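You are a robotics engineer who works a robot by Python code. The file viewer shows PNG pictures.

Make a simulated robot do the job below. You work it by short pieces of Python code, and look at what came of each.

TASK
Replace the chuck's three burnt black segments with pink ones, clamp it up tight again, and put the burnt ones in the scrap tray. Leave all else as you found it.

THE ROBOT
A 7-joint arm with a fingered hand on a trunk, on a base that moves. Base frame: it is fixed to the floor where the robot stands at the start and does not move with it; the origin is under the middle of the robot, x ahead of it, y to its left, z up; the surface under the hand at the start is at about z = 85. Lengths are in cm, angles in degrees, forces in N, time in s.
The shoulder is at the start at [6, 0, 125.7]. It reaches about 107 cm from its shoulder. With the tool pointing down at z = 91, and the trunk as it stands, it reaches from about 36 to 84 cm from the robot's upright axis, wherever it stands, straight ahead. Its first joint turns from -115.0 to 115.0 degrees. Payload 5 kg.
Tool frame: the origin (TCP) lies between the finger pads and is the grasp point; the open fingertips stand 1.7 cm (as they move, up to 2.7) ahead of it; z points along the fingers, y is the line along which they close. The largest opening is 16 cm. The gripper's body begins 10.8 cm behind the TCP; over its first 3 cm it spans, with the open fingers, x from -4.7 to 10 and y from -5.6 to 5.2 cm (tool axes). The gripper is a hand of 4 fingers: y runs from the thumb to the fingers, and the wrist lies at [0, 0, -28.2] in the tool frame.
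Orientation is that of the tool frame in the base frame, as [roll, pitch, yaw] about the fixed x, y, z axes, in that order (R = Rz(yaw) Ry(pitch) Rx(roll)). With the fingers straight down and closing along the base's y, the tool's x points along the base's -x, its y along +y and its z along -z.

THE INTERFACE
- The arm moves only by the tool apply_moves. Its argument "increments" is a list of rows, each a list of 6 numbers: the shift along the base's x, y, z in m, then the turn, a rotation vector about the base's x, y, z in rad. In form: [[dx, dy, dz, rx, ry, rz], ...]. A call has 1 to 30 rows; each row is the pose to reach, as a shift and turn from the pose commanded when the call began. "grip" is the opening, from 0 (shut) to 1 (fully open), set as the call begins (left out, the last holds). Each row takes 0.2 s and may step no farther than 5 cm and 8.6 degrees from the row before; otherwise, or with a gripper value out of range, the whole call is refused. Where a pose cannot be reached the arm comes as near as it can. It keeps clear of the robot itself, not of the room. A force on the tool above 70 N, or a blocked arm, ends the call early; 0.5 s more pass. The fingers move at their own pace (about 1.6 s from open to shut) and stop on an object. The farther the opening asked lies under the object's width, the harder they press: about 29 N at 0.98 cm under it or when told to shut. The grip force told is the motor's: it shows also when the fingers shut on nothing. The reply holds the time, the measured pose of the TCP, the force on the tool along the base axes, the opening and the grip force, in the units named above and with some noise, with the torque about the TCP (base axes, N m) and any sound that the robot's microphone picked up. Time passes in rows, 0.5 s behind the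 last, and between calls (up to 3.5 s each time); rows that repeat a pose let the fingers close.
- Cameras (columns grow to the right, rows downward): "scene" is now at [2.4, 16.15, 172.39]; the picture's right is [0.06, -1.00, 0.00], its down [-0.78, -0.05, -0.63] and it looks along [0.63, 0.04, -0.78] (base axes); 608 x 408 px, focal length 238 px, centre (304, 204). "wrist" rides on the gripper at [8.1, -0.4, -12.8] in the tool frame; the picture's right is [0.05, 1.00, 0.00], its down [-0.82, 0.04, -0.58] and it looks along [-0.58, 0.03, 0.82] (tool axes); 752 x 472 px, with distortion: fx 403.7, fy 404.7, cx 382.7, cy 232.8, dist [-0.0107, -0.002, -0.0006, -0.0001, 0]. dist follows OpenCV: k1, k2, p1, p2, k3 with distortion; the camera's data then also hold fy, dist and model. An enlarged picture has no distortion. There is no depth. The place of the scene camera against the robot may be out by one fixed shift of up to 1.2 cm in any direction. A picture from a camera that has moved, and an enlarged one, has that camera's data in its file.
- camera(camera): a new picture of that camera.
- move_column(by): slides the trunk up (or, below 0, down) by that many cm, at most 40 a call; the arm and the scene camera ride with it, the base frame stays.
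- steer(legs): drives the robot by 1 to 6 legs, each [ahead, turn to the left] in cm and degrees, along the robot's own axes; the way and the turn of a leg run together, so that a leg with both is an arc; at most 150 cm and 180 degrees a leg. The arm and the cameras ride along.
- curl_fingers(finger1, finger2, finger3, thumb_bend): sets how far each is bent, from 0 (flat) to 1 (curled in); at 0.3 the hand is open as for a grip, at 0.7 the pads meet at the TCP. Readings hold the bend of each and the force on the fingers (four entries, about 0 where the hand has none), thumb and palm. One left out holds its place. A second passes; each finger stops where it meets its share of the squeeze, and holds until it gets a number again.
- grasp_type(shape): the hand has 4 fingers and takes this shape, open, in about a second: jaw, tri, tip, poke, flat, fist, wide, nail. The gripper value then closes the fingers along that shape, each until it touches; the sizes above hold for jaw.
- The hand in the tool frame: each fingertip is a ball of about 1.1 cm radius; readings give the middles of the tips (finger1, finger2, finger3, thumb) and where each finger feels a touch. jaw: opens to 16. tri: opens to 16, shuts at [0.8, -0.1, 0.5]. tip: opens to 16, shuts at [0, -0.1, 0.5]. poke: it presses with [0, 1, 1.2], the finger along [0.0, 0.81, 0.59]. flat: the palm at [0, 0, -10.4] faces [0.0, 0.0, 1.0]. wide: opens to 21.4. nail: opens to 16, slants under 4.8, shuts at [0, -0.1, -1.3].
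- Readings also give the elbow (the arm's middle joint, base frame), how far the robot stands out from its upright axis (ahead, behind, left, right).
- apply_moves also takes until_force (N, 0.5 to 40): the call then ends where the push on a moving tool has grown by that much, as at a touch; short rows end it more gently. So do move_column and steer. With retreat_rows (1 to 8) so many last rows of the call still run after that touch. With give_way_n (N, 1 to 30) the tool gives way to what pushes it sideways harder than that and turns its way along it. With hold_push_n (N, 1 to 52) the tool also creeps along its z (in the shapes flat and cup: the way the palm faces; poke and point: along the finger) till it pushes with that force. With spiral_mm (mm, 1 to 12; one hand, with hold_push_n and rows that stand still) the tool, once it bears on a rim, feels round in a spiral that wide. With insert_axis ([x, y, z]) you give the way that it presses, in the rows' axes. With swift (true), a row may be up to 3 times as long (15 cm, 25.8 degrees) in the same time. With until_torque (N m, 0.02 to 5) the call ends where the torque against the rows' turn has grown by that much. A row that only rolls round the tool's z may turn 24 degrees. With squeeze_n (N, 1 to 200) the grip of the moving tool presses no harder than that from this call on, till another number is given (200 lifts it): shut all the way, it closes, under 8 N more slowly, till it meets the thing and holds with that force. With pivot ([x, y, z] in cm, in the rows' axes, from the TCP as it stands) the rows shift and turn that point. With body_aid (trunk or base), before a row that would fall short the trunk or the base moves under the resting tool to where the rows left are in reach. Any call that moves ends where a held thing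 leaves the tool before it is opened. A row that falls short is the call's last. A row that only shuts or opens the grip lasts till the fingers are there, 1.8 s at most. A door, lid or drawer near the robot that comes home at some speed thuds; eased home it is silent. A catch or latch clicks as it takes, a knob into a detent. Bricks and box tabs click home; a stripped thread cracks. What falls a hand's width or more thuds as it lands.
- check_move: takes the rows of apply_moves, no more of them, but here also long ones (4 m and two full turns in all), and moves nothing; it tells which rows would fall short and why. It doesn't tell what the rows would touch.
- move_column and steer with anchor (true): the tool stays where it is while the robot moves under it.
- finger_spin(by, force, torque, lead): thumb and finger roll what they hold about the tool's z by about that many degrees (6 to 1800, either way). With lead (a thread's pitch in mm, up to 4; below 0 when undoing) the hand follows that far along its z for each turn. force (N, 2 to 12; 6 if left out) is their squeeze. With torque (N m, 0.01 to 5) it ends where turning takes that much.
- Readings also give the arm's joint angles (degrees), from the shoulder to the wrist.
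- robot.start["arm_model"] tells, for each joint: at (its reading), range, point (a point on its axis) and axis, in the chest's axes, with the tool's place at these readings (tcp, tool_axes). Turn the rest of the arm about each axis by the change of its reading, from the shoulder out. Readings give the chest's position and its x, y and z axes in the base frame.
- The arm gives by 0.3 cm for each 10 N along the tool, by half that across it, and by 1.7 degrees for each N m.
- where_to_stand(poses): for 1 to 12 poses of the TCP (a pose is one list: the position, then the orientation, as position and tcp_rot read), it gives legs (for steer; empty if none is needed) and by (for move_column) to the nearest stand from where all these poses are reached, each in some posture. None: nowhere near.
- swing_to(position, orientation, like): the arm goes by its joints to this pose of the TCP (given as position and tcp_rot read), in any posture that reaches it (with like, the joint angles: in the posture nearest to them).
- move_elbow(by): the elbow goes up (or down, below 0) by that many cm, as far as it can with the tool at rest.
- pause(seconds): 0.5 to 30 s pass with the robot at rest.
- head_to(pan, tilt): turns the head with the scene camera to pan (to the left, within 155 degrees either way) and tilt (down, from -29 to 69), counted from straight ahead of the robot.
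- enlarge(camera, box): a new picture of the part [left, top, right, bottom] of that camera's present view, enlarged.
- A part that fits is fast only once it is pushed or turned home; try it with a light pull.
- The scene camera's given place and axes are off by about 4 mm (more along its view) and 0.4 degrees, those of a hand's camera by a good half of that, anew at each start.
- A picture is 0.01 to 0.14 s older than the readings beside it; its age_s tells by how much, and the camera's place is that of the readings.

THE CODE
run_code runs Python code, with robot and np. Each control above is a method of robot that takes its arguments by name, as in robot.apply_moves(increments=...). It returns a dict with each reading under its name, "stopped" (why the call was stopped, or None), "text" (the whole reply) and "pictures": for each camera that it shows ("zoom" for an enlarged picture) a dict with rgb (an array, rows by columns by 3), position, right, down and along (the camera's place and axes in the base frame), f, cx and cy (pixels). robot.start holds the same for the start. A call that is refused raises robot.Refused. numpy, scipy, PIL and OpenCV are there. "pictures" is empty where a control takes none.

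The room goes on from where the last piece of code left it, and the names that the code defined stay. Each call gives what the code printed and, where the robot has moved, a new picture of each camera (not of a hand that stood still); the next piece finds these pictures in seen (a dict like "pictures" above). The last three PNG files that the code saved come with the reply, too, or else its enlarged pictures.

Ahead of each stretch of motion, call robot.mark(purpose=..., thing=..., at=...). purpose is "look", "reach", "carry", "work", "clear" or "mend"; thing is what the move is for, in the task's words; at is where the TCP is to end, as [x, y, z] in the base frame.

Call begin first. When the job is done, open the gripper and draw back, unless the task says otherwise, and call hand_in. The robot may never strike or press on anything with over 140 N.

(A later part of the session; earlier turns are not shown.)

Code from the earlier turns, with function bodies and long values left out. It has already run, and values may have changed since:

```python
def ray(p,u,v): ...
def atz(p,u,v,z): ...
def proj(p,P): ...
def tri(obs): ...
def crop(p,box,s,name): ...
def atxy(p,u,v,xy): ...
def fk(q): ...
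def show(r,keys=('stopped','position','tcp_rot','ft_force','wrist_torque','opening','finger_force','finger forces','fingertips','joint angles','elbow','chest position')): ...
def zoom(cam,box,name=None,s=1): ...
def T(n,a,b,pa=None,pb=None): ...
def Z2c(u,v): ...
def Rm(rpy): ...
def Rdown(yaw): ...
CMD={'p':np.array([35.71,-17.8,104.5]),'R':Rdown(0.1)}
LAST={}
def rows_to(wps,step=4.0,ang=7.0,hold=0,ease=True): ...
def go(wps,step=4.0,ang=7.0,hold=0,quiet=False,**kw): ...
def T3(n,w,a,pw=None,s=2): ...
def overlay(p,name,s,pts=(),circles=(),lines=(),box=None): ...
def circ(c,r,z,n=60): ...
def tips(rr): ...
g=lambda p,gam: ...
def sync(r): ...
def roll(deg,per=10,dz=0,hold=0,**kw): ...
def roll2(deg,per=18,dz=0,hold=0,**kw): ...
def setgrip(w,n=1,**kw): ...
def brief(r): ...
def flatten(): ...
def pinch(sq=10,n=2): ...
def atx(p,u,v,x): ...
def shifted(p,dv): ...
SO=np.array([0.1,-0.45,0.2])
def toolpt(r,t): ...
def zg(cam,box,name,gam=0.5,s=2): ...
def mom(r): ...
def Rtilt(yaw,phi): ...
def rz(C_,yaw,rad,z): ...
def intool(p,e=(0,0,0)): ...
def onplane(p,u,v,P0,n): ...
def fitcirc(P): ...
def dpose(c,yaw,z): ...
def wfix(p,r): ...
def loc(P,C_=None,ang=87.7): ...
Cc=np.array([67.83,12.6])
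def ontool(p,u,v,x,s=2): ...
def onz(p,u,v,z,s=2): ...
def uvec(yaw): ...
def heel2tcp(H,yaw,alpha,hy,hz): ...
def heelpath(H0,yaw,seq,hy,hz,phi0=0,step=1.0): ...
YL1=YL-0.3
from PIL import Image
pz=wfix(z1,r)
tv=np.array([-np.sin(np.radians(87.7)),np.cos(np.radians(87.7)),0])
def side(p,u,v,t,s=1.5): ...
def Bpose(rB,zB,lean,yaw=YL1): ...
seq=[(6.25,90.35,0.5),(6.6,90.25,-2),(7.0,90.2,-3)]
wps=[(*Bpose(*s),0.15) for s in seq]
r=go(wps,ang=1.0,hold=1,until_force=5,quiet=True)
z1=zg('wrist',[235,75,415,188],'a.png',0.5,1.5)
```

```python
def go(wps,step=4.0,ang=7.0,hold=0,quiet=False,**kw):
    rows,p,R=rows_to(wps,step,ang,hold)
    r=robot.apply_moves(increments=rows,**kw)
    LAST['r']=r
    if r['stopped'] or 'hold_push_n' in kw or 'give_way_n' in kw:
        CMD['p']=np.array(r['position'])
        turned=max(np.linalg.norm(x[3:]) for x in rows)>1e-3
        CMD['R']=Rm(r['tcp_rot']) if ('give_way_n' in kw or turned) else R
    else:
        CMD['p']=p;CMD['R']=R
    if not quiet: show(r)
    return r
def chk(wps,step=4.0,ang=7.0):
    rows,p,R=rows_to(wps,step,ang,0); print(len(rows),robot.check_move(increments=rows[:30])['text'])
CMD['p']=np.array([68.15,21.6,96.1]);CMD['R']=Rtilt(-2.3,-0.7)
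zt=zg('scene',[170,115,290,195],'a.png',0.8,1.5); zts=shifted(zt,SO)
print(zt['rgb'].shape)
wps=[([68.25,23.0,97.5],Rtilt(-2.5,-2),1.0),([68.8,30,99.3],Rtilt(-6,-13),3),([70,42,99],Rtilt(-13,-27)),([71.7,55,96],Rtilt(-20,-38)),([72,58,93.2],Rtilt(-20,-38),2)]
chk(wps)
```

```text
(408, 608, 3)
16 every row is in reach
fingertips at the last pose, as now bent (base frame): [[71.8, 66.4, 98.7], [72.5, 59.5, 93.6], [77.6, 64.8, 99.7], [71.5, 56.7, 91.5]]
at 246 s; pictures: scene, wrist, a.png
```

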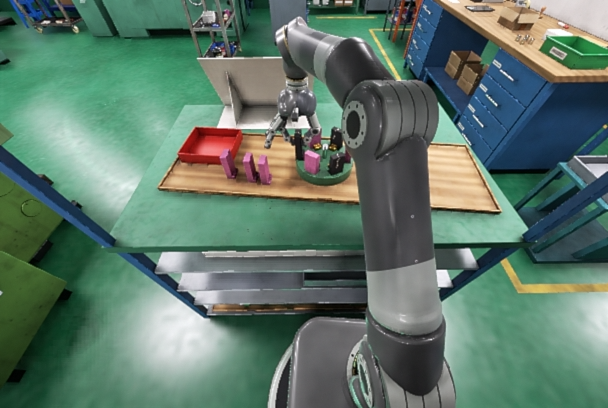

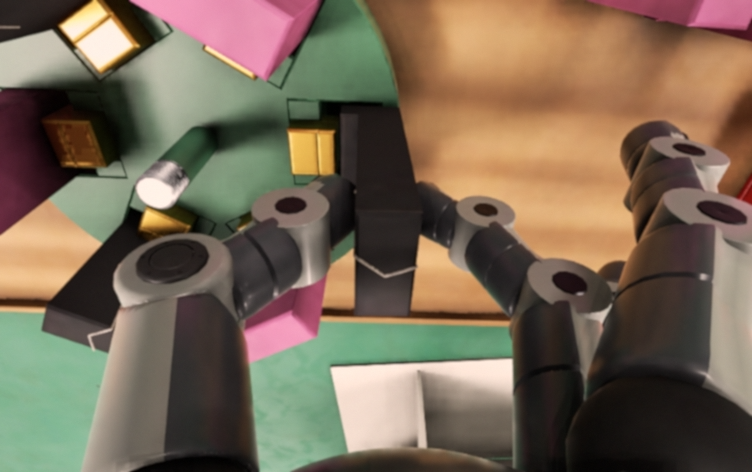

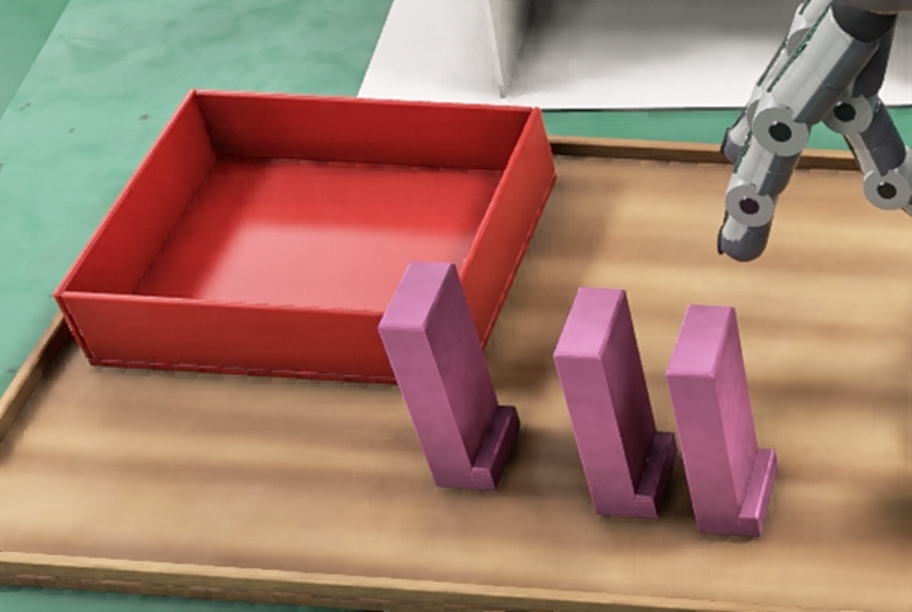

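```python
for u,v in [(55,296),(193,90),(541,108)]: print(atz(zts,u/1.5,v/1.5,90.1))
print(atz(zts,92/1.5,365/1.5,85.8),atz(zts,216/1.5,157/1.5,86.1))
robot.mark(purpose='carry',thing='burnt black segment (left) to the scrap tray',at=[72,58,92.2])
r=go(wps,quiet=True); brief(r)
r=go([([72,58,91.6],None,0.5)],until_force=2.5,quiet=True); brief(r)
zt=zg('scene',[170,105,290,185],'a.png',0.8,1.5)
```

```text
[66.67 64.7  90.1 ]
[83.5  64.02 90.1 ]
[82.97 45.36 90.1 ]
[66.73 64.71 85.8 ] [83.29 64.12 86.1 ]
{'stopped': None, 'position': [71.77, 58.06, 93.06], 'tcp_rot': [141.9, 0.0, 160.3], 'ft_force': [0.5, -0.4, -1.4], 'wrist_torque': [0.0, 0.01, -0.02], 'opening': 1.39, 'finger forces': [0.0, 16.3, 0.1, 0.0, 17.4, 0.1], 'bend': [0.25, 0.67, 0.16, 0.65], 'touch': [None, [-0.05, 0.92, 0.67], None, [-0.03, -1.09, 0.39]]} j7 -53.9 []
{'stopped': "stopped in row 4: the force on the tool changed by as much as was asked; the commanded pose now lies on the row's line, as far along as the tool got", 'position': [71.92, 58.07, 92.32], 'tcp_rot': [141.8, 0.0, 160.3], 'ft_force': [0.0, -0.3, -1.3], 'wrist_torque': [0.0, 0.03, -0.01], 'opening': 1.42, 'finger forces': [0.0, 17.5, 0.0, 0.0, 17.8, 0.1], 'bend': [0.25, 0.67, 0.16, 0.65], 'touch': [None, [-0.03, 0.89, 0.66], None, [-0.02, -1.08, 0.36]]} j7 -53.9 []
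at 251 s; pictures: scene, wrist, a.png
```

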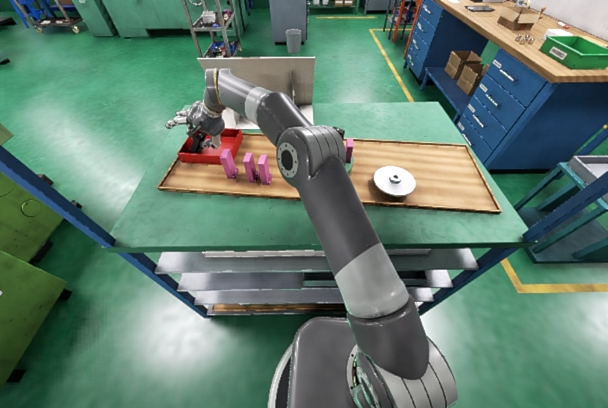

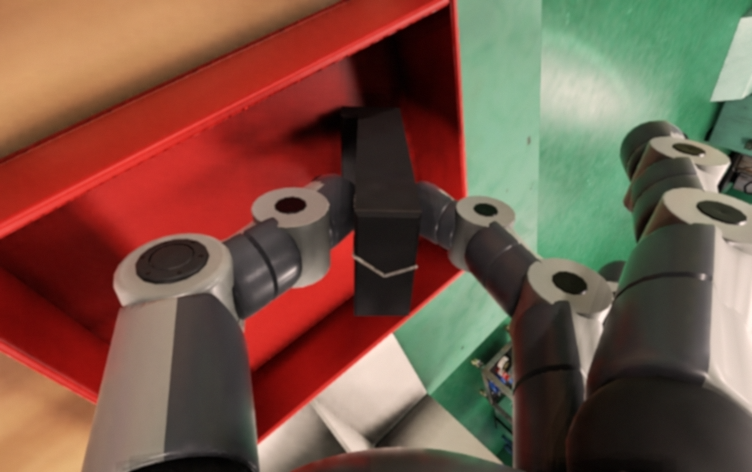

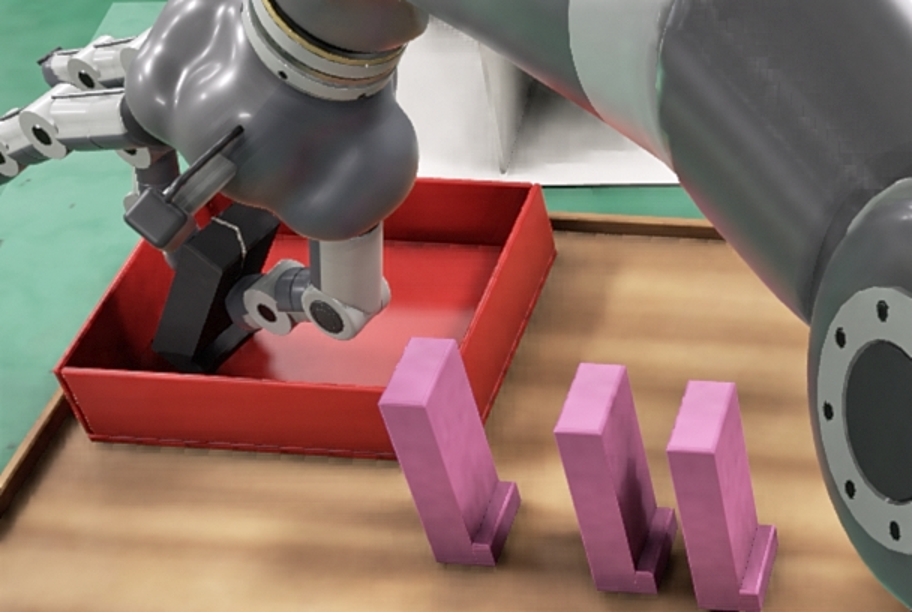

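```python
robot.mark(purpose='clear',thing='burnt black segment in the scrap tray',at=[70.5,53.5,97])
FD=[(LAST['r'],seen['wrist'])]
for w in (3.2,5.2,7.4):
    r=setgrip(w,n=2); p=robot.camera(camera='wrist')['pictures']['wrist']; FD.append((r,p))
    print(w,r['opening'],r['bend'],r['fingertips'],r['finger forces'])
im=np.concatenate([g(p,0.6)[120:400,60:620] for r,p in FD[1:]],0)
Image.fromarray(im).resize((int(560*1.6),int(840*1.6)),Image.BICUBIC).save('a.png')
```

```text
3.2 3.56 [0.03, 0.62, 0.02, 0.6] [[3.01, 12.22, -1.22], [-0.04, 2.51, 0.69], [-2.96, 12.22, -1.29], [0.02, -3.33, 0.44]] [0.1, 0.0, 0.0, 0.0, 0.8, 0.0]
5.2 5.54 [0.03, 0.57, 0.02, 0.55] [[3.01, 12.22, -1.22], [-0.01, 3.56, 0.74], [-2.98, 12.31, -1.3], [-0.04, -4.27, 0.41]] [0.1, 0.0, 0.0, 0.0, 0.5, 0.0]
7.4 7.84 [0.03, 0.52, 0.02, 0.49] [[3.01, 12.22, -1.22], [-0.02, 4.64, 0.69], [-2.98, 12.31, -1.3], [-0.02, -5.5, 0.43]] [0.1, 0.1, 0.1, 0.0, 0.7, 0.0]
at 256 s; pictures: scene, wrist, a.png
```

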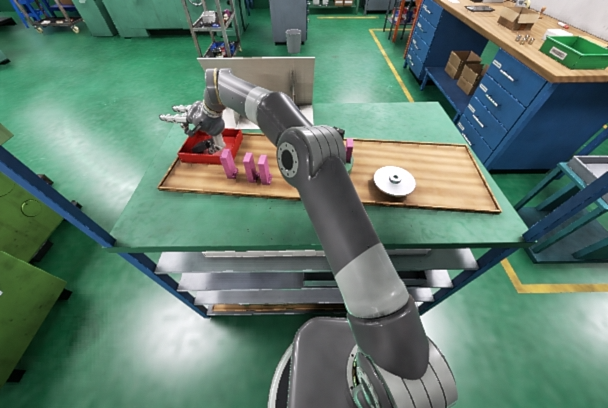

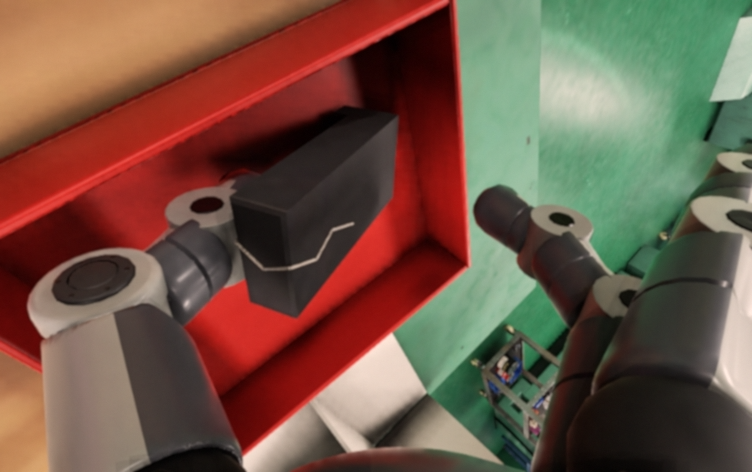

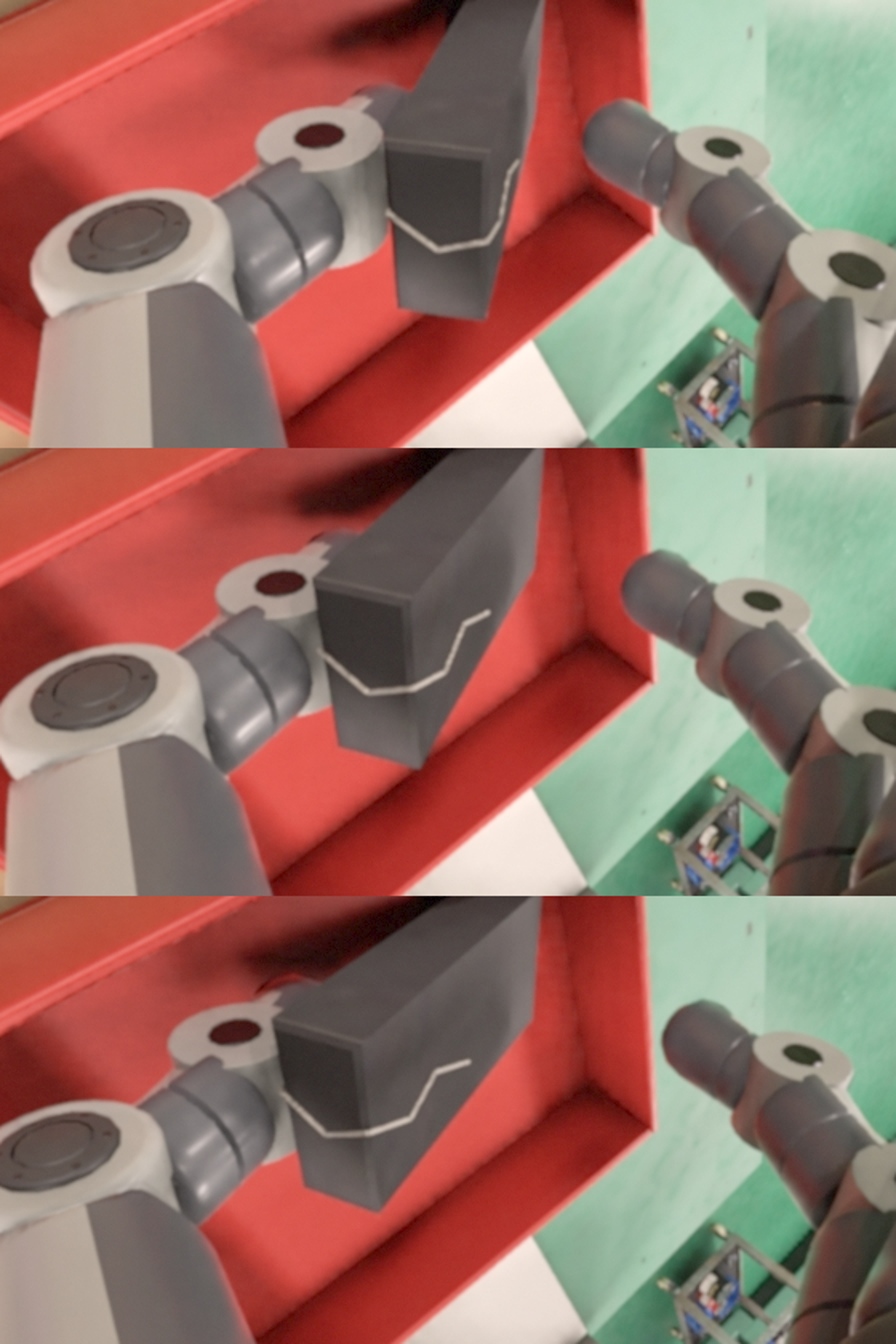

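```python
def ontool2(r,p,u,v,x):
    R=Rm(r['tcp_rot']); q=wfix(p,r); P0=np.array(r['position'])
    X=onplane(q,u,v,P0+R.apply([x,0,0]),R.apply([1,0,0]))
    return np.round(R.inv().apply(X-P0),2)
data=[((291,205),(172,262),(486,210),(570,282))]
for k,(a,b,c,d) in enumerate([((320,135),(130,234),(722,147),(856,270)),((280,582),(95,692),(762,601),(888,730)),((234,1032),(58,1151),(802,1054),(925,1190))]):
    data.append(tuple((60+u/1.6,120+v/1.6-280*k) for u,v in (a,b,c,d)))
for (r,p),d in zip(FD,data):
    print(r['fingertips'][3],'thumb IP',ontool2(r,p,*d[0],1.1),'MP',ontool2(r,p,*d[1],1.5),'| f2',r['fingertips'][1],ontool2(r,p,*d[2],1.0),ontool2(r,p,*d[3],1.1))
r,p=FD[-1]
for u,v in [(28,305),(166,280),(166,208),(245,207)]: print(ontool2(r,p,u,v,1.5 if v>250 else 1.1))
z=zg('wrist',[0,140,340,353],'a.png',0.6,1.5)
z=zg('scene',[175,115,255,169],'b.png',0.6,1.5)
```

```text
[-0.01, -2.11, 0.39] thumb IP [ 1.1  -3.02 -1.23] MP [ 1.5  -5.33 -4.85] | f2 [-0.02, 1.66, 0.6] [ 1.    3.64 -0.85] [ 1.1   5.15 -4.57]
[0.02, -3.33, 0.44] thumb IP [ 1.1  -4.04 -1.29] MP [ 1.5  -6.01 -5.06] | f2 [-0.04, 2.51, 0.69] [ 1.    4.5  -0.93] [ 1.1   5.72 -4.84]
[-0.04, -4.27, 0.41] thumb IP [ 1.1  -4.86 -1.32] MP [ 1.5  -6.42 -5.33] | f2 [-0.01, 3.56, 0.74] [ 1.    5.33 -1.1 ] [ 1.1   6.15 -5.1 ]
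[-0.02, -5.5, 0.43] thumb IP [ 1.1  -5.74 -1.46] MP [ 1.5  -6.81 -5.59] | f2 [-0.02, 4.64, 0.69] [ 1.    6.16 -1.23] [ 1.1   6.64 -5.34]
[ 1.5  -7.79 -6.49]
[ 1.5  -5.19 -5.52]
[ 1.1  -6.92 -1.74]
[ 1.1  -4.47 -1.49]
at 256 s; pictures: a.png, b.png
```

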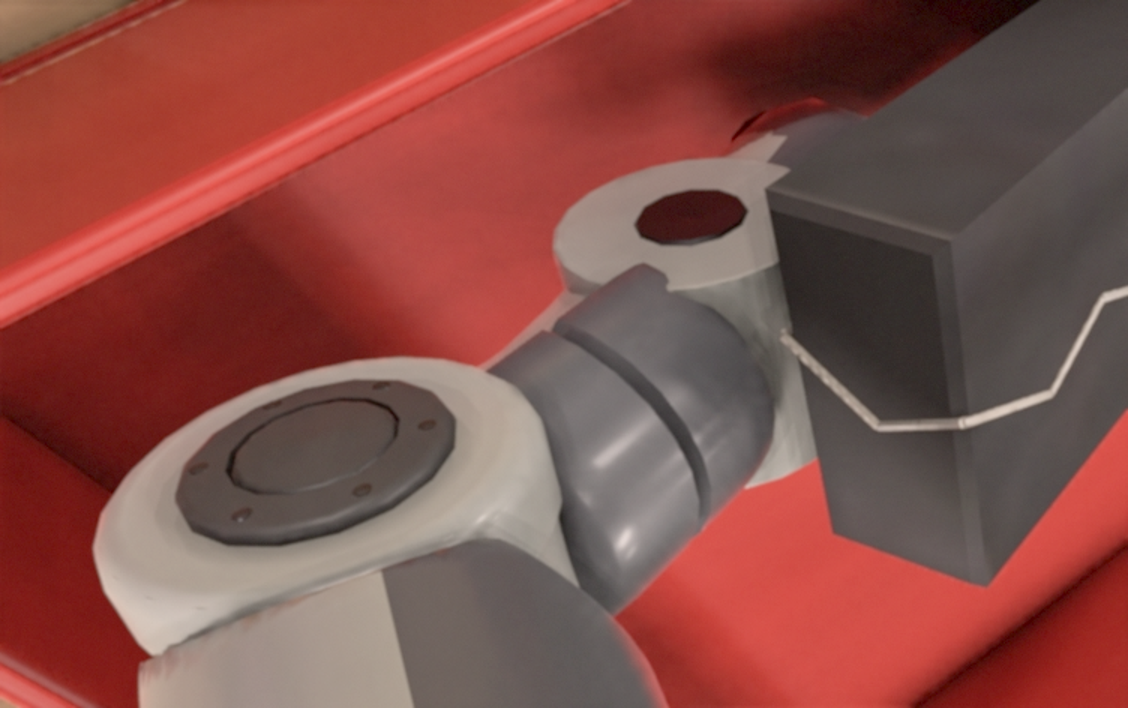

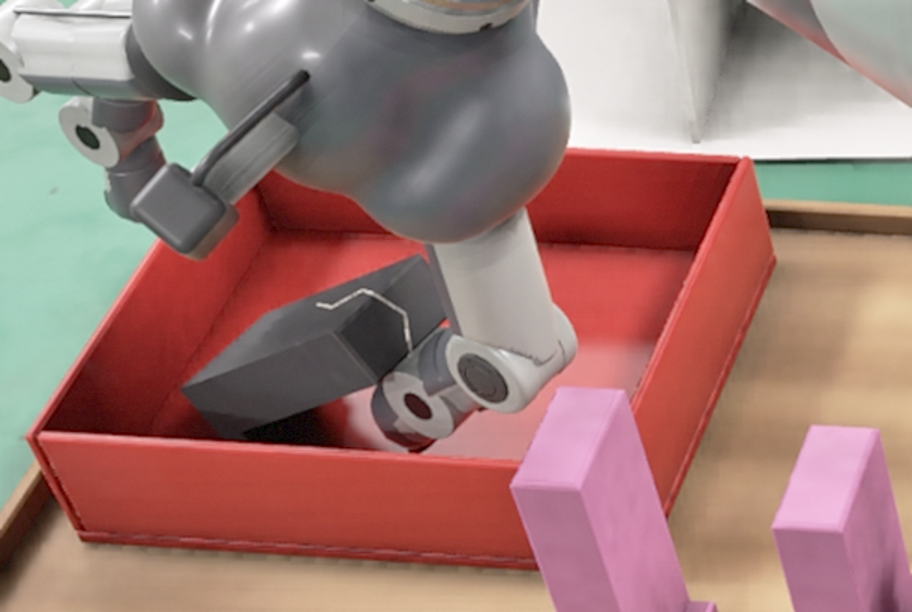

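```python
CMD['p']=np.array([71.9,58.05,92.3]);CMD['R']=Rtilt(-20,-38)
robot.mark(purpose='clear',thing='burnt black segment in the scrap tray',at=[69.8,50,99])
r=go([([70.6,54.3,93.0],None,1.0),([69.8,50.5,99],Rtilt(-17,-34),3)],quiet=True); brief(r)
hv=rz(Cc,-2.3,8.0,96.5)
robot.mark(purpose='reach',thing='brass dog of the left pocket',at=[float(x) for x in hv])
r=go([([68.9,35,101],Rtilt(-8,-18)),(hv+[0,1.5,3],Rtilt(-2.3,0)),(hv,Rtilt(-2.3,4),2)],grip=6.0/16,hold=1,quiet=True); brief(r)
r=robot.curl_fingers(finger2=0.74); brief(r); print(r['fingertips'])
zt=zg('scene',[170,105,290,185],'b.png',0.8,1.2)
z1=zg('wrist',[150,70,450,258],'a.png',0.6,1.5)
```

```text
{'stopped': None, 'position': [70.03, 50.39, 99.02], 'tcp_rot': [145.8, -0.1, 163.1], 'ft_force': [-0.2, -0.5, 0.0], 'wrist_torque': [0.02, 0.05, 0.0], 'opening': 7.39, 'finger forces': [0.0, 0.1, 0.1, 0.0, 0.0, 0.0], 'bend': [0.03, 0.52, 0.02, 0.52]} j7 -60.7 []
{'stopped': None, 'position': [68.17, 20.55, 96.48], 'tcp_rot': [-176.1, -0.1, 177.7], 'ft_force': [-0.2, 0.9, -0.3], 'wrist_torque': [-0.01, -0.02, 0.03], 'opening': 6.03, 'finger forces': [0.0, 0.1, 0.0, 0.0, 0.0, 0.1], 'bend': [0.06, 0.55, 0.02, 0.55]} j7 -94.7 []
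{'stopped': None, 'position': [68.17, 20.55, 96.48], 'tcp_rot': [-176.1, -0.1, 177.7], 'mean force': [0.22, -0.05, 0.18], 'ft_force': [0.1, -0.5, -0.5], 'wrist_torque': [0.02, -0.01, 0.02], 'opening': 15.51, 'finger forces': [0.0, 0.0, 0.1, 0.0, 0.0, 0.1], 'bend': [0.02, 0.68, 0.02, 0.55]} j7 -94.7 []
[[2.95, 12.31, -1.29], [0.03, 1.53, 0.43], [-2.97, 12.57, -1.44], [0.0, -4.33, 0.36]]
at 262 s; pictures: scene, wrist, b.png, a.png
```

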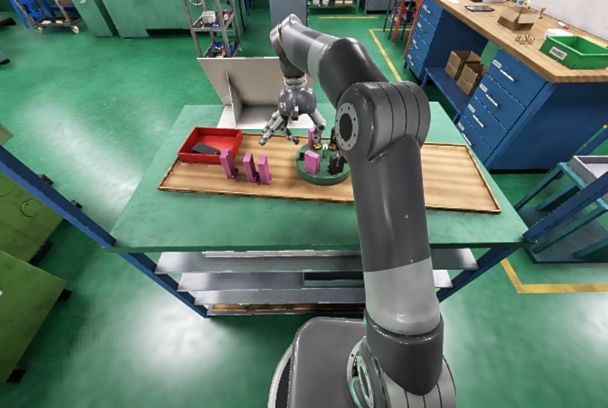

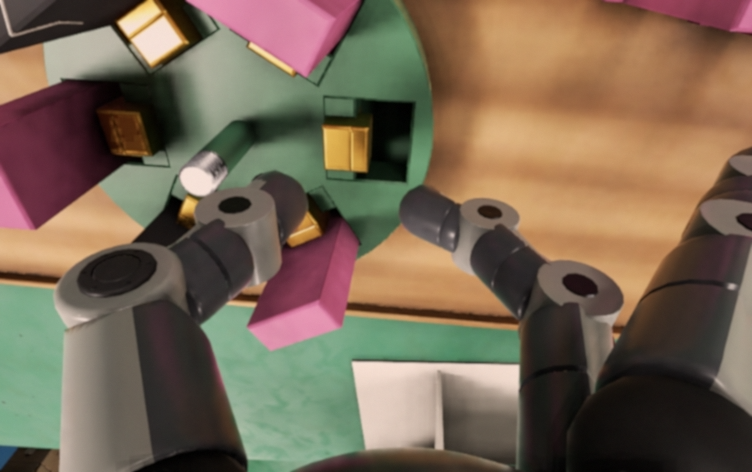

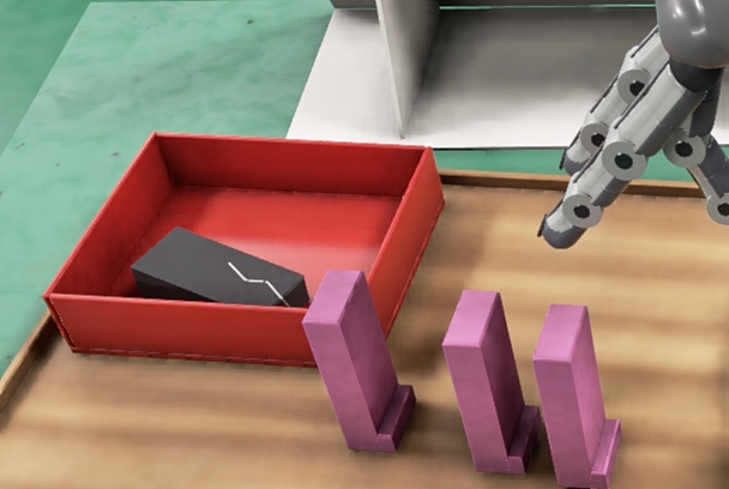

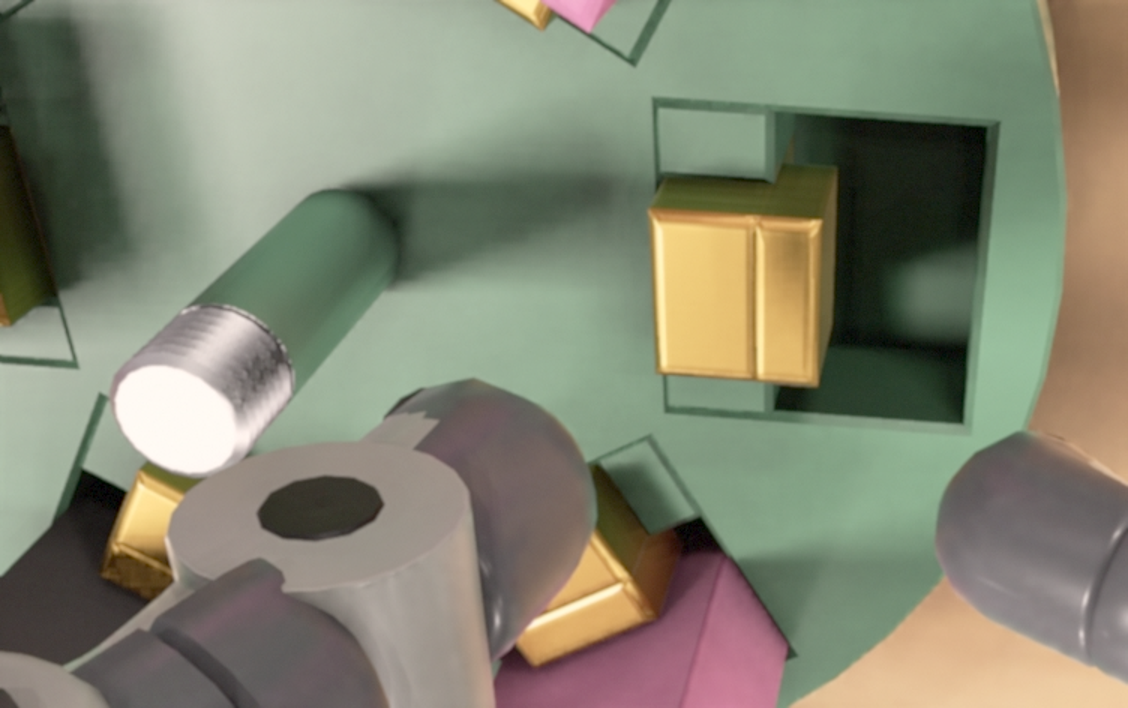

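```python
r=robot.pause(seconds=0.5); brief(r); print(r['fingertips'])
z1=zg('wrist',[150,70,450,258],'a.png',0.6,1.5); pz=wfix(z1,r)
for n,(u,v) in dict(c1=(652,97),c2=(1000,121),c3=(971,433),c4=(664,413)).items(): print(n,loc(atz(pz,u/1.5,v/1.5,89.74)))
for n,(u,v) in dict(d1=(649,209),d2=(822,217),d3=(819,386),d4=(656,375)).items(): print(n,loc(atz(pz,u/1.5,v/1.5,91.0)))
print('stud top',loc(atz(pz,177/1.5,418/1.5,95.3)))
```

```text
{'stopped': None, 'position': [68.17, 20.55, 96.48], 'tcp_rot': [-176.1, -0.1, 177.7], 'mean force': [-0.11, -0.11, -0.04], 'ft_force': [-0.2, 0.1, -0.5], 'wrist_torque': [-0.01, -0.02, -0.02], 'opening': 15.51, 'finger forces': [0.0, 0.0, 0.1, 0.1, 0.0, 0.1], 'bend': [0.02, 0.73, 0.02, 0.55]} j7 -94.7 []
[[2.95, 12.31, -1.29], [0.02, 0.44, 0.09], [-2.97, 12.57, -1.44], [0.0, -4.33, 0.36]]
c1 [4.35 2.04]
c2 [8.88 2.07]
c3 [ 8.92 -2.5 ]
c4 [ 4.38 -2.57]
d1 [4.52 1.02]
d2 [6.72 1.08]
d3 [ 6.76 -1.29]
d4 [ 4.53 -1.32]
stud top [ 0.12 -0.09]
at 263 s; pictures: scene, wrist, a.png
```

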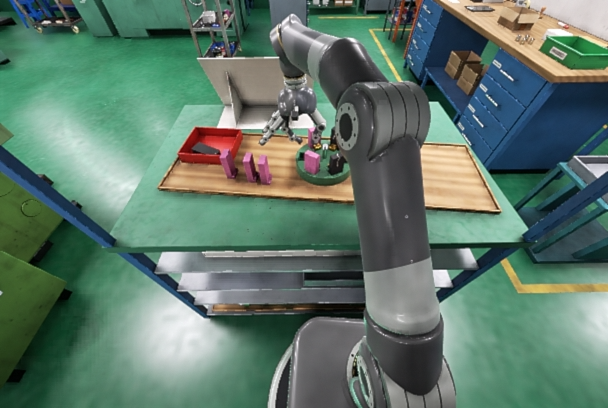

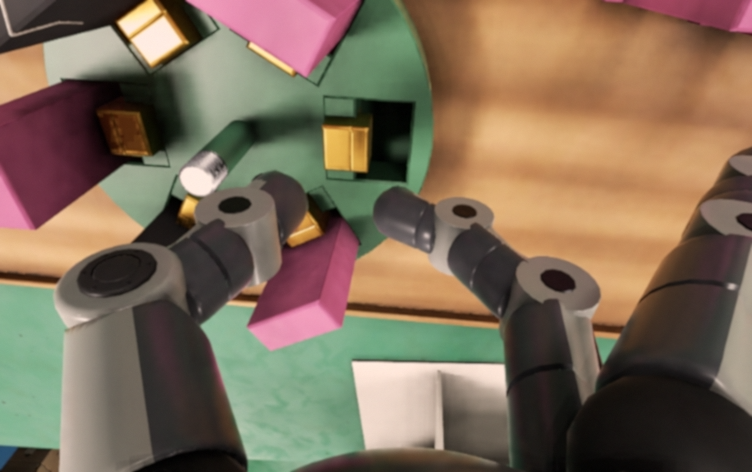

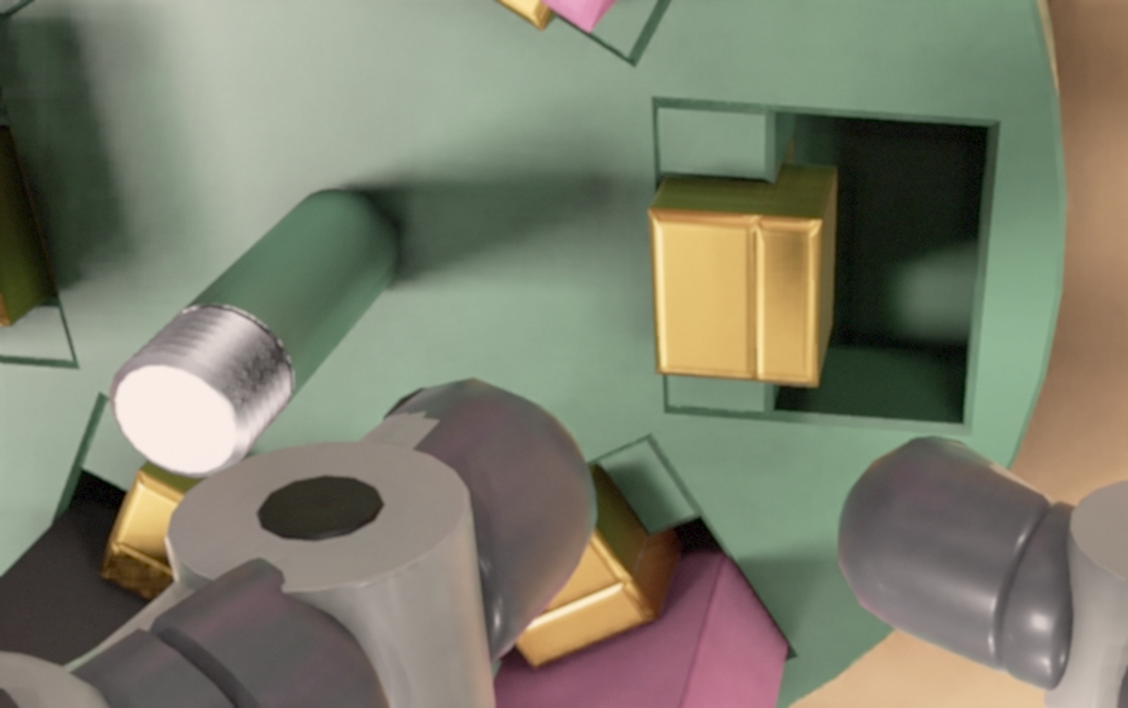

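```python
def rt(rad,t,z,ang=87.7,C_=None):
    C_=Cc if C_ is None else C_
    a=np.radians(ang)
    return np.array([C_[0]+rad*np.cos(a)-t*np.sin(a),C_[1]+rad*np.sin(a)+t*np.cos(a),z])
def rep(r,ang=87.7):
    R=Rm(r['tcp_rot']);P=np.array(r['position'])
    print('TCP',loc(P,ang=ang),P[2],r['tcp_rot'],'stopped',bool(r['stopped']),'F',r.get('mean force',r['ft_force']),'T',r['wrist_torque'],'ff',r['finger forces'],'open',r['opening'])
    for n,i in (('f2',1),('th',3)):
        X=P+R.apply(r['fingertips'][i]); s=''
        if r.get('touch') and r['touch'][i] is not None:
            Y=P+R.apply(r['touch'][i]); s=f' touch {loc(Y,ang=ang)} {Y[2]:.2f} d={np.round(Y-X,2)}'
        print('  ',n,r['fingertips'][i],loc(X,ang=ang),round(X[2],2),s)
    snd=[l for l in r['text'].split('\n') if 'sound' in l or 'heard' in l]
    if snd: print(snd)
robot.mark(purpose='reach',thing='brass dog of the left pocket',at=[float(x) for x in rt(7.72,-0.13,90.8)])
r=go([(rt(7.76,-0.13,92.6),Rtilt(-2.3,8),1.5)],hold=1,quiet=True); rep(r)
r=go([(rt(7.76,-0.13,90.5),None,0.3)],until_force=2.0,quiet=True); rep(r)
z1=zg('wrist',[200,110,460,273],'a.png',0.6,1.5)
z2=zg('scene',[280,135,340,175],'b.png',0.6,1.5)
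```

```text
TCP [ 7.68 -0.06] 92.48 [-172.3, -0.1, 177.8] stopped False F [0.1, 0.3, 0.3] T [0.01, -0.03, -0.01] ff [0.1, 0.0, 0.0, 0.1, 0.1, 0.1] open 15.51
   f2 [-0.05, 0.2, 0.0] [ 7.88 -0.11] 92.45 
   th [0.0, -4.33, 0.36] [ 3.34 -0.07] 92.7 
TCP [ 7.76 -0.11] 90.91 [-172.3, 0.0, 177.8] stopped True F [0.4, 0.1, 0.8] T [-0.08, 0.01, -0.02] ff [0.1, 0.0, 0.0, 0.0, 0.8, 0.0] open 15.53
   f2 [-0.05, 0.2, 0.0] [ 7.96 -0.16] 90.88 
   th [0.0, -4.33, 0.36] [ 3.42 -0.12] 91.13  touch [ 2.95 -0.1 ] 89.93 d=[-0.04 -0.47 -1.21]
at 266 s; pictures: scene, wrist, a.png, b.png
```

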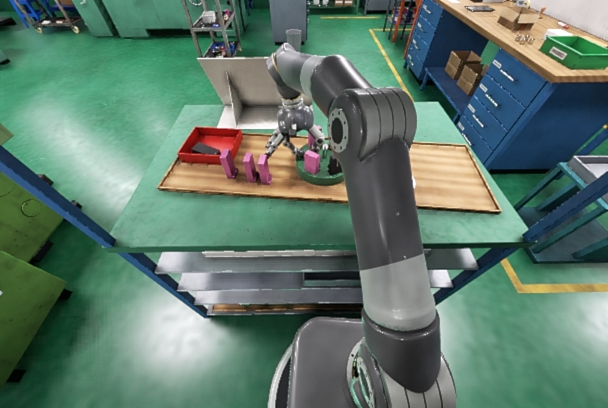

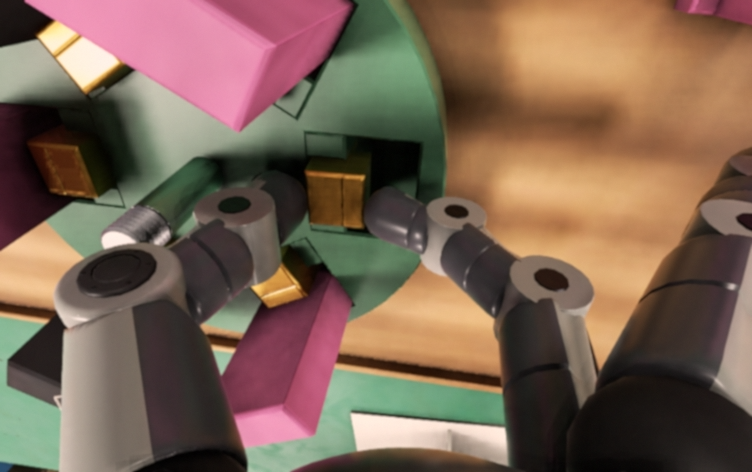

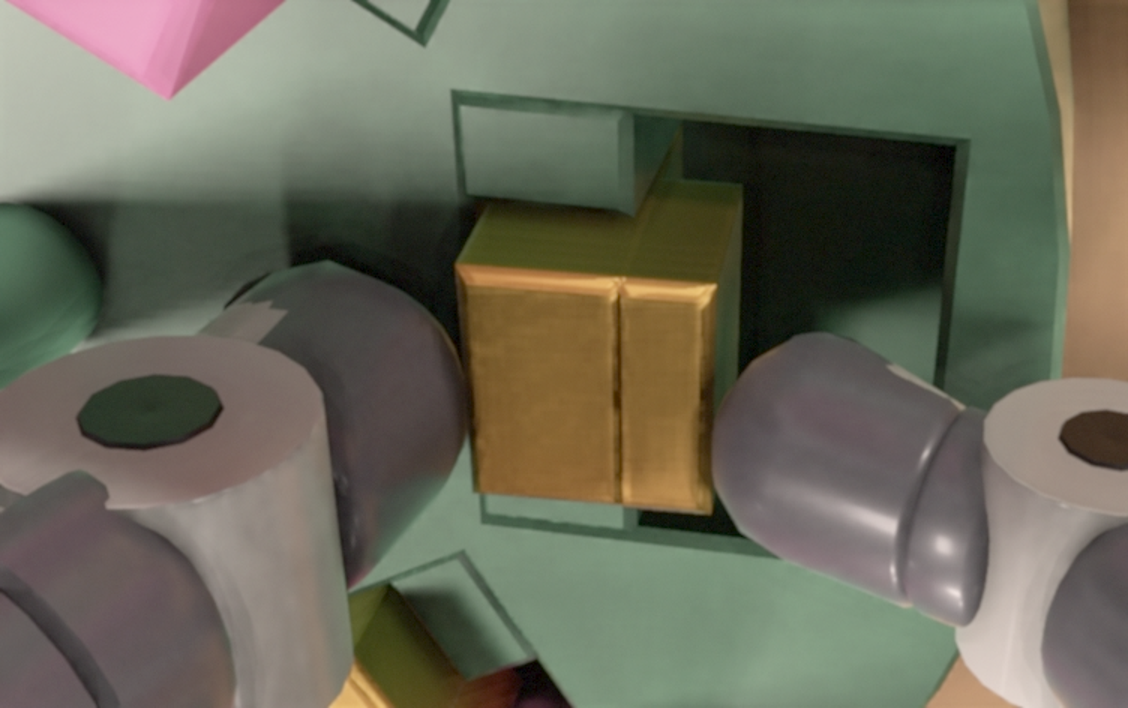

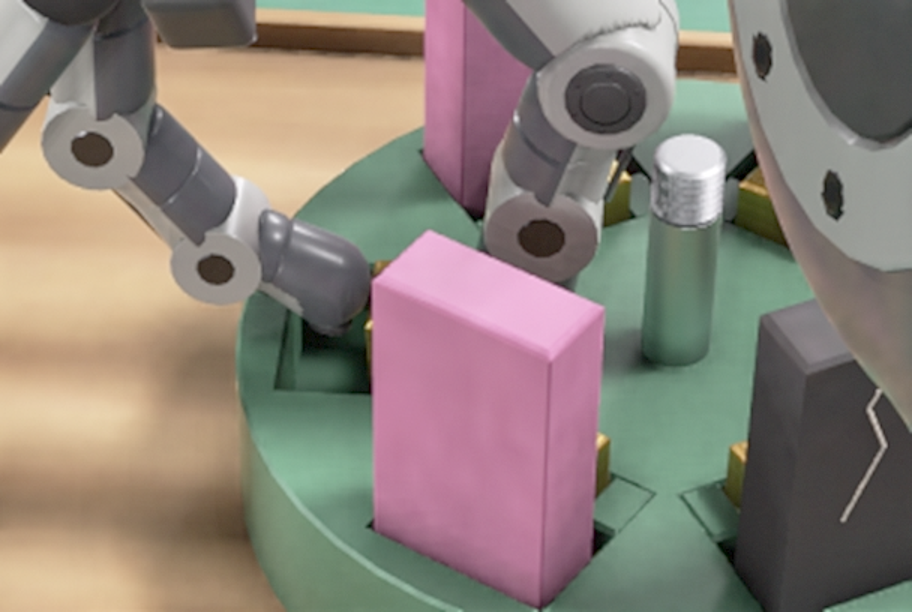

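```python
robot.mark(purpose='reach',thing='brass dog of the left pocket',at=[float(x) for x in CMD['p']])
r=robot.apply_moves(increments=[[0]*6],squeeze_n=10)
r=robot.curl_fingers(finger2=0.79,thumb_bend=0.6); rep(r); print(r['bend'])
z1=zg('wrist',[200,110,460,273],'a.png',0.6,1.5)
```

```text
TCP [ 7.72 -0.11] 90.96 [-172.1, 0.0, 177.9] stopped False F [0.04, -0.63, 1.94] T [-0.11, -0.01, 0.04] ff [0.1, 3.3, 0.0, 0.0, 6.5, 0.0] open 15.34
   f2 [-0.03, -0.05, -0.12] [ 7.69 -0.14] 91.09  touch [ 6.86 -0.13] 90.76 d=[-0.04 -0.82 -0.33]
   th [-0.04, -4.12, 0.43] [ 3.58 -0.16] 91.1  touch [ 3.98 -0.17] 90.45 d=[ 0.02  0.39 -0.65]
[0.02, 0.75, 0.02, 0.56]
at 267 s; pictures: scene, wrist, a.png
```

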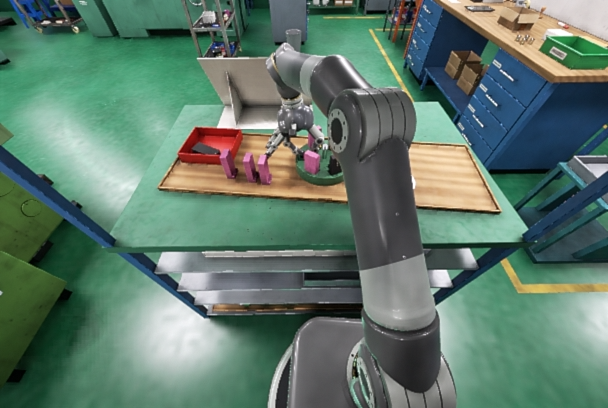

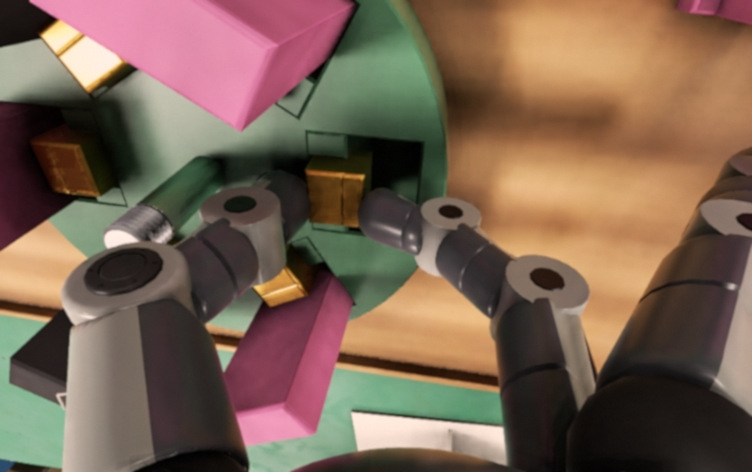

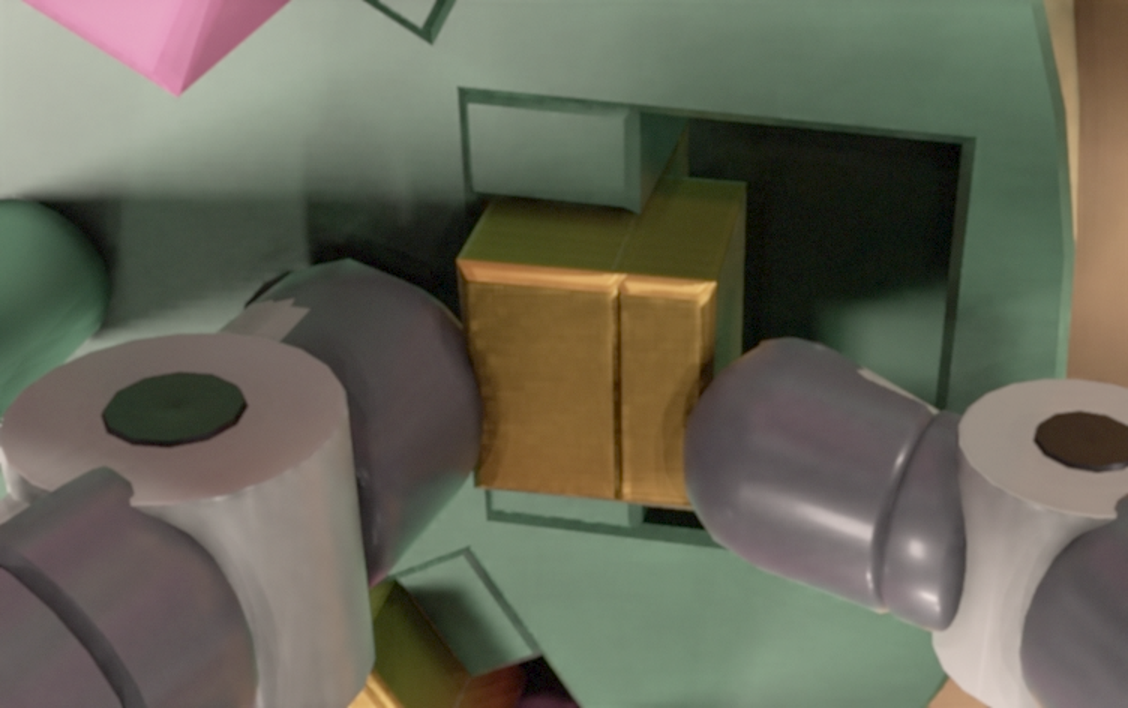

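```python
pz2=wfix(z1,r)
for n,(u,v) in dict(c1=(458,87),c2=(976,137),c4=(486,520),slot_in=(492,197),slot_out=(640,211)).items(): print(n,loc(atz(pz2,u/1.5,v/1.5,89.74)),loc(atz(pz2,u/1.5,v/1.5,89.9)))
for t in (1.0,1.1,1.2):
    print(t,[ (n,side(pz2,u,v,t)) for n,(u,v) in dict(ti=(457,260),to=(719,280),N=(745,182),base=(492,197)).items()])
for t in (-1.4,-1.3,-1.2):
    print(t,[ (n,side(pz2,u,v,t)) for n,(u,v) in dict(ti=(476,486),mid=(620,499)).items()])
D=[]
for i in range(2):
    r=robot.pause(seconds=0.5); rep(r)
```

```text
c1 [4.51 2.41] [4.57 2.48]
c2 [8.97 2.45] [8.97 2.51]
c4 [ 4.53 -2.13] [ 4.58 -2.01]
slot_in [4.77 1.42] [4.81 1.5 ]
slot_out [6.11 1.44] [6.14 1.52]
1.0 [('ti', array([ 4.56, 90.2 ])), ('to', array([ 6.88, 90.03])), ('N', array([ 6.77, 87.92])), ('base', array([ 4.5 , 88.87]))]
1.1 [('ti', array([ 4.62, 90.39])), ('to', array([ 6.91, 90.22])), ('N', array([ 6.8 , 88.14])), ('base', array([ 4.56, 89.08]))]
1.2 [('ti', array([ 4.69, 90.58])), ('to', array([ 6.94, 90.41])), ('N', array([ 6.83, 88.36])), ('base', array([ 4.62, 89.28]))]
-1.4 [('ti', array([ 4.6 , 90.21])), ('mid', array([ 6.  , 90.13]))]
-1.3 [('ti', array([ 4.65, 90.35])), ('mid', array([ 6.03, 90.27]))]
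-1.2 [('ti', array([ 4.7 , 90.49])), ('mid', array([ 6.07, 90.41]))]
TCP [ 7.73 -0.11] 90.95 [-172.0, 0.0, 177.9] stopped False F [0.33, -0.53, 2.63] T [-0.12, 0.02, 0.01] ff [0.1, 3.2, 0.0, 0.0, 6.4, 0.0] open 15.35
   f2 [-0.03, -0.05, -0.12] [ 7.7  -0.14] 91.08  touch [ 6.91 -0.14] 90.79 d=[-0.03 -0.79 -0.28]
   th [-0.04, -4.12, 0.43] [ 3.59 -0.16] 91.1  touch [ 3.93 -0.12] 90.50 d=[-0.03  0.34 -0.59]
TCP [ 7.73 -0.11] 90.95 [-172.0, 0.0, 177.9] stopped False F [0.06, -1.02, 2.77] T [-0.12, -0.03, 0.03] ff [0.1, 3.3, 0.0, 0.1, 6.4, 0.1] open 15.35
   f2 [-0.03, -0.05, -0.12] [ 7.7  -0.14] 91.08  touch [ 6.78 -0.12] 90.76 d=[-0.05 -0.91 -0.32]
   th [-0.04, -4.12, 0.43] [ 3.59 -0.16] 91.1  touch [ 3.99 -0.18] 90.57 d=[ 0.03  0.4  -0.53]
at 268 s; pictures: scene, wrist
```

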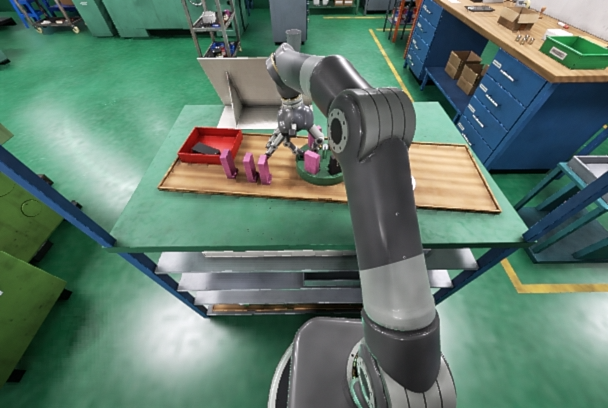

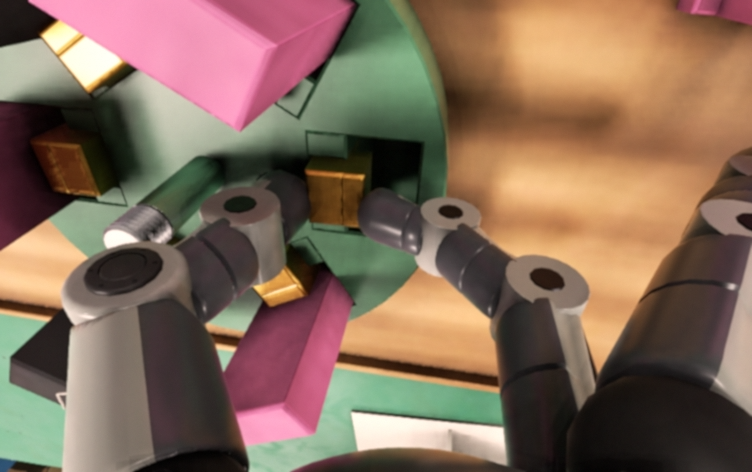

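```python
robot.mark(purpose='reach',thing='brass dog of the left pocket',at=[float(x) for x in rt(7.5,0.1,90.72)])
CMD['p']=rt(7.74,-0.11,90.9);CMD['R']=Rtilt(-2.2,7.9)
r=robot.curl_fingers(finger2=0.73,thumb_bend=0.545); rep(r)
r=go([(rt(7.52,0.1,90.74),Rtilt(-2.2,10),0.12)],ang=0.8,hold=1,quiet=True,squeeze_n=20); rep(r)
```

```text
TCP [ 7.74 -0.12] 90.87 [-172.2, 0.0, 177.9] stopped False F [-0.06, 0.04, 0.83] T [-0.02, 0.01, 0.01] ff [0.1, 0.1, 0.0, 0.0, 0.5, 0.0] open 15.61
   f2 [0.02, 0.41, 0.21] [ 8.12 -0.1 ] 90.61 
   th [0.04, -4.42, 0.38] [ 3.31 -0.09] 91.09  touch [ 3.09 -0.04] 90.08 d=[-0.07 -0.22 -1.01]
TCP [7.55 0.1 ] 90.75 [-170.1, -0.2, 177.9] stopped False F [-0.4, -0.5, 0.0] T [0.03, -0.01, -0.01] ff [0.0, 0.0, 0.1, 0.0, 0.1, 0.1] open 15.66
   f2 [0.02, 0.41, 0.21] [7.92 0.13] 90.47 
   th [0.01, -4.45, 0.39] [3.1 0.1] 91.13
at 270 s; pictures: scene, wrist
```

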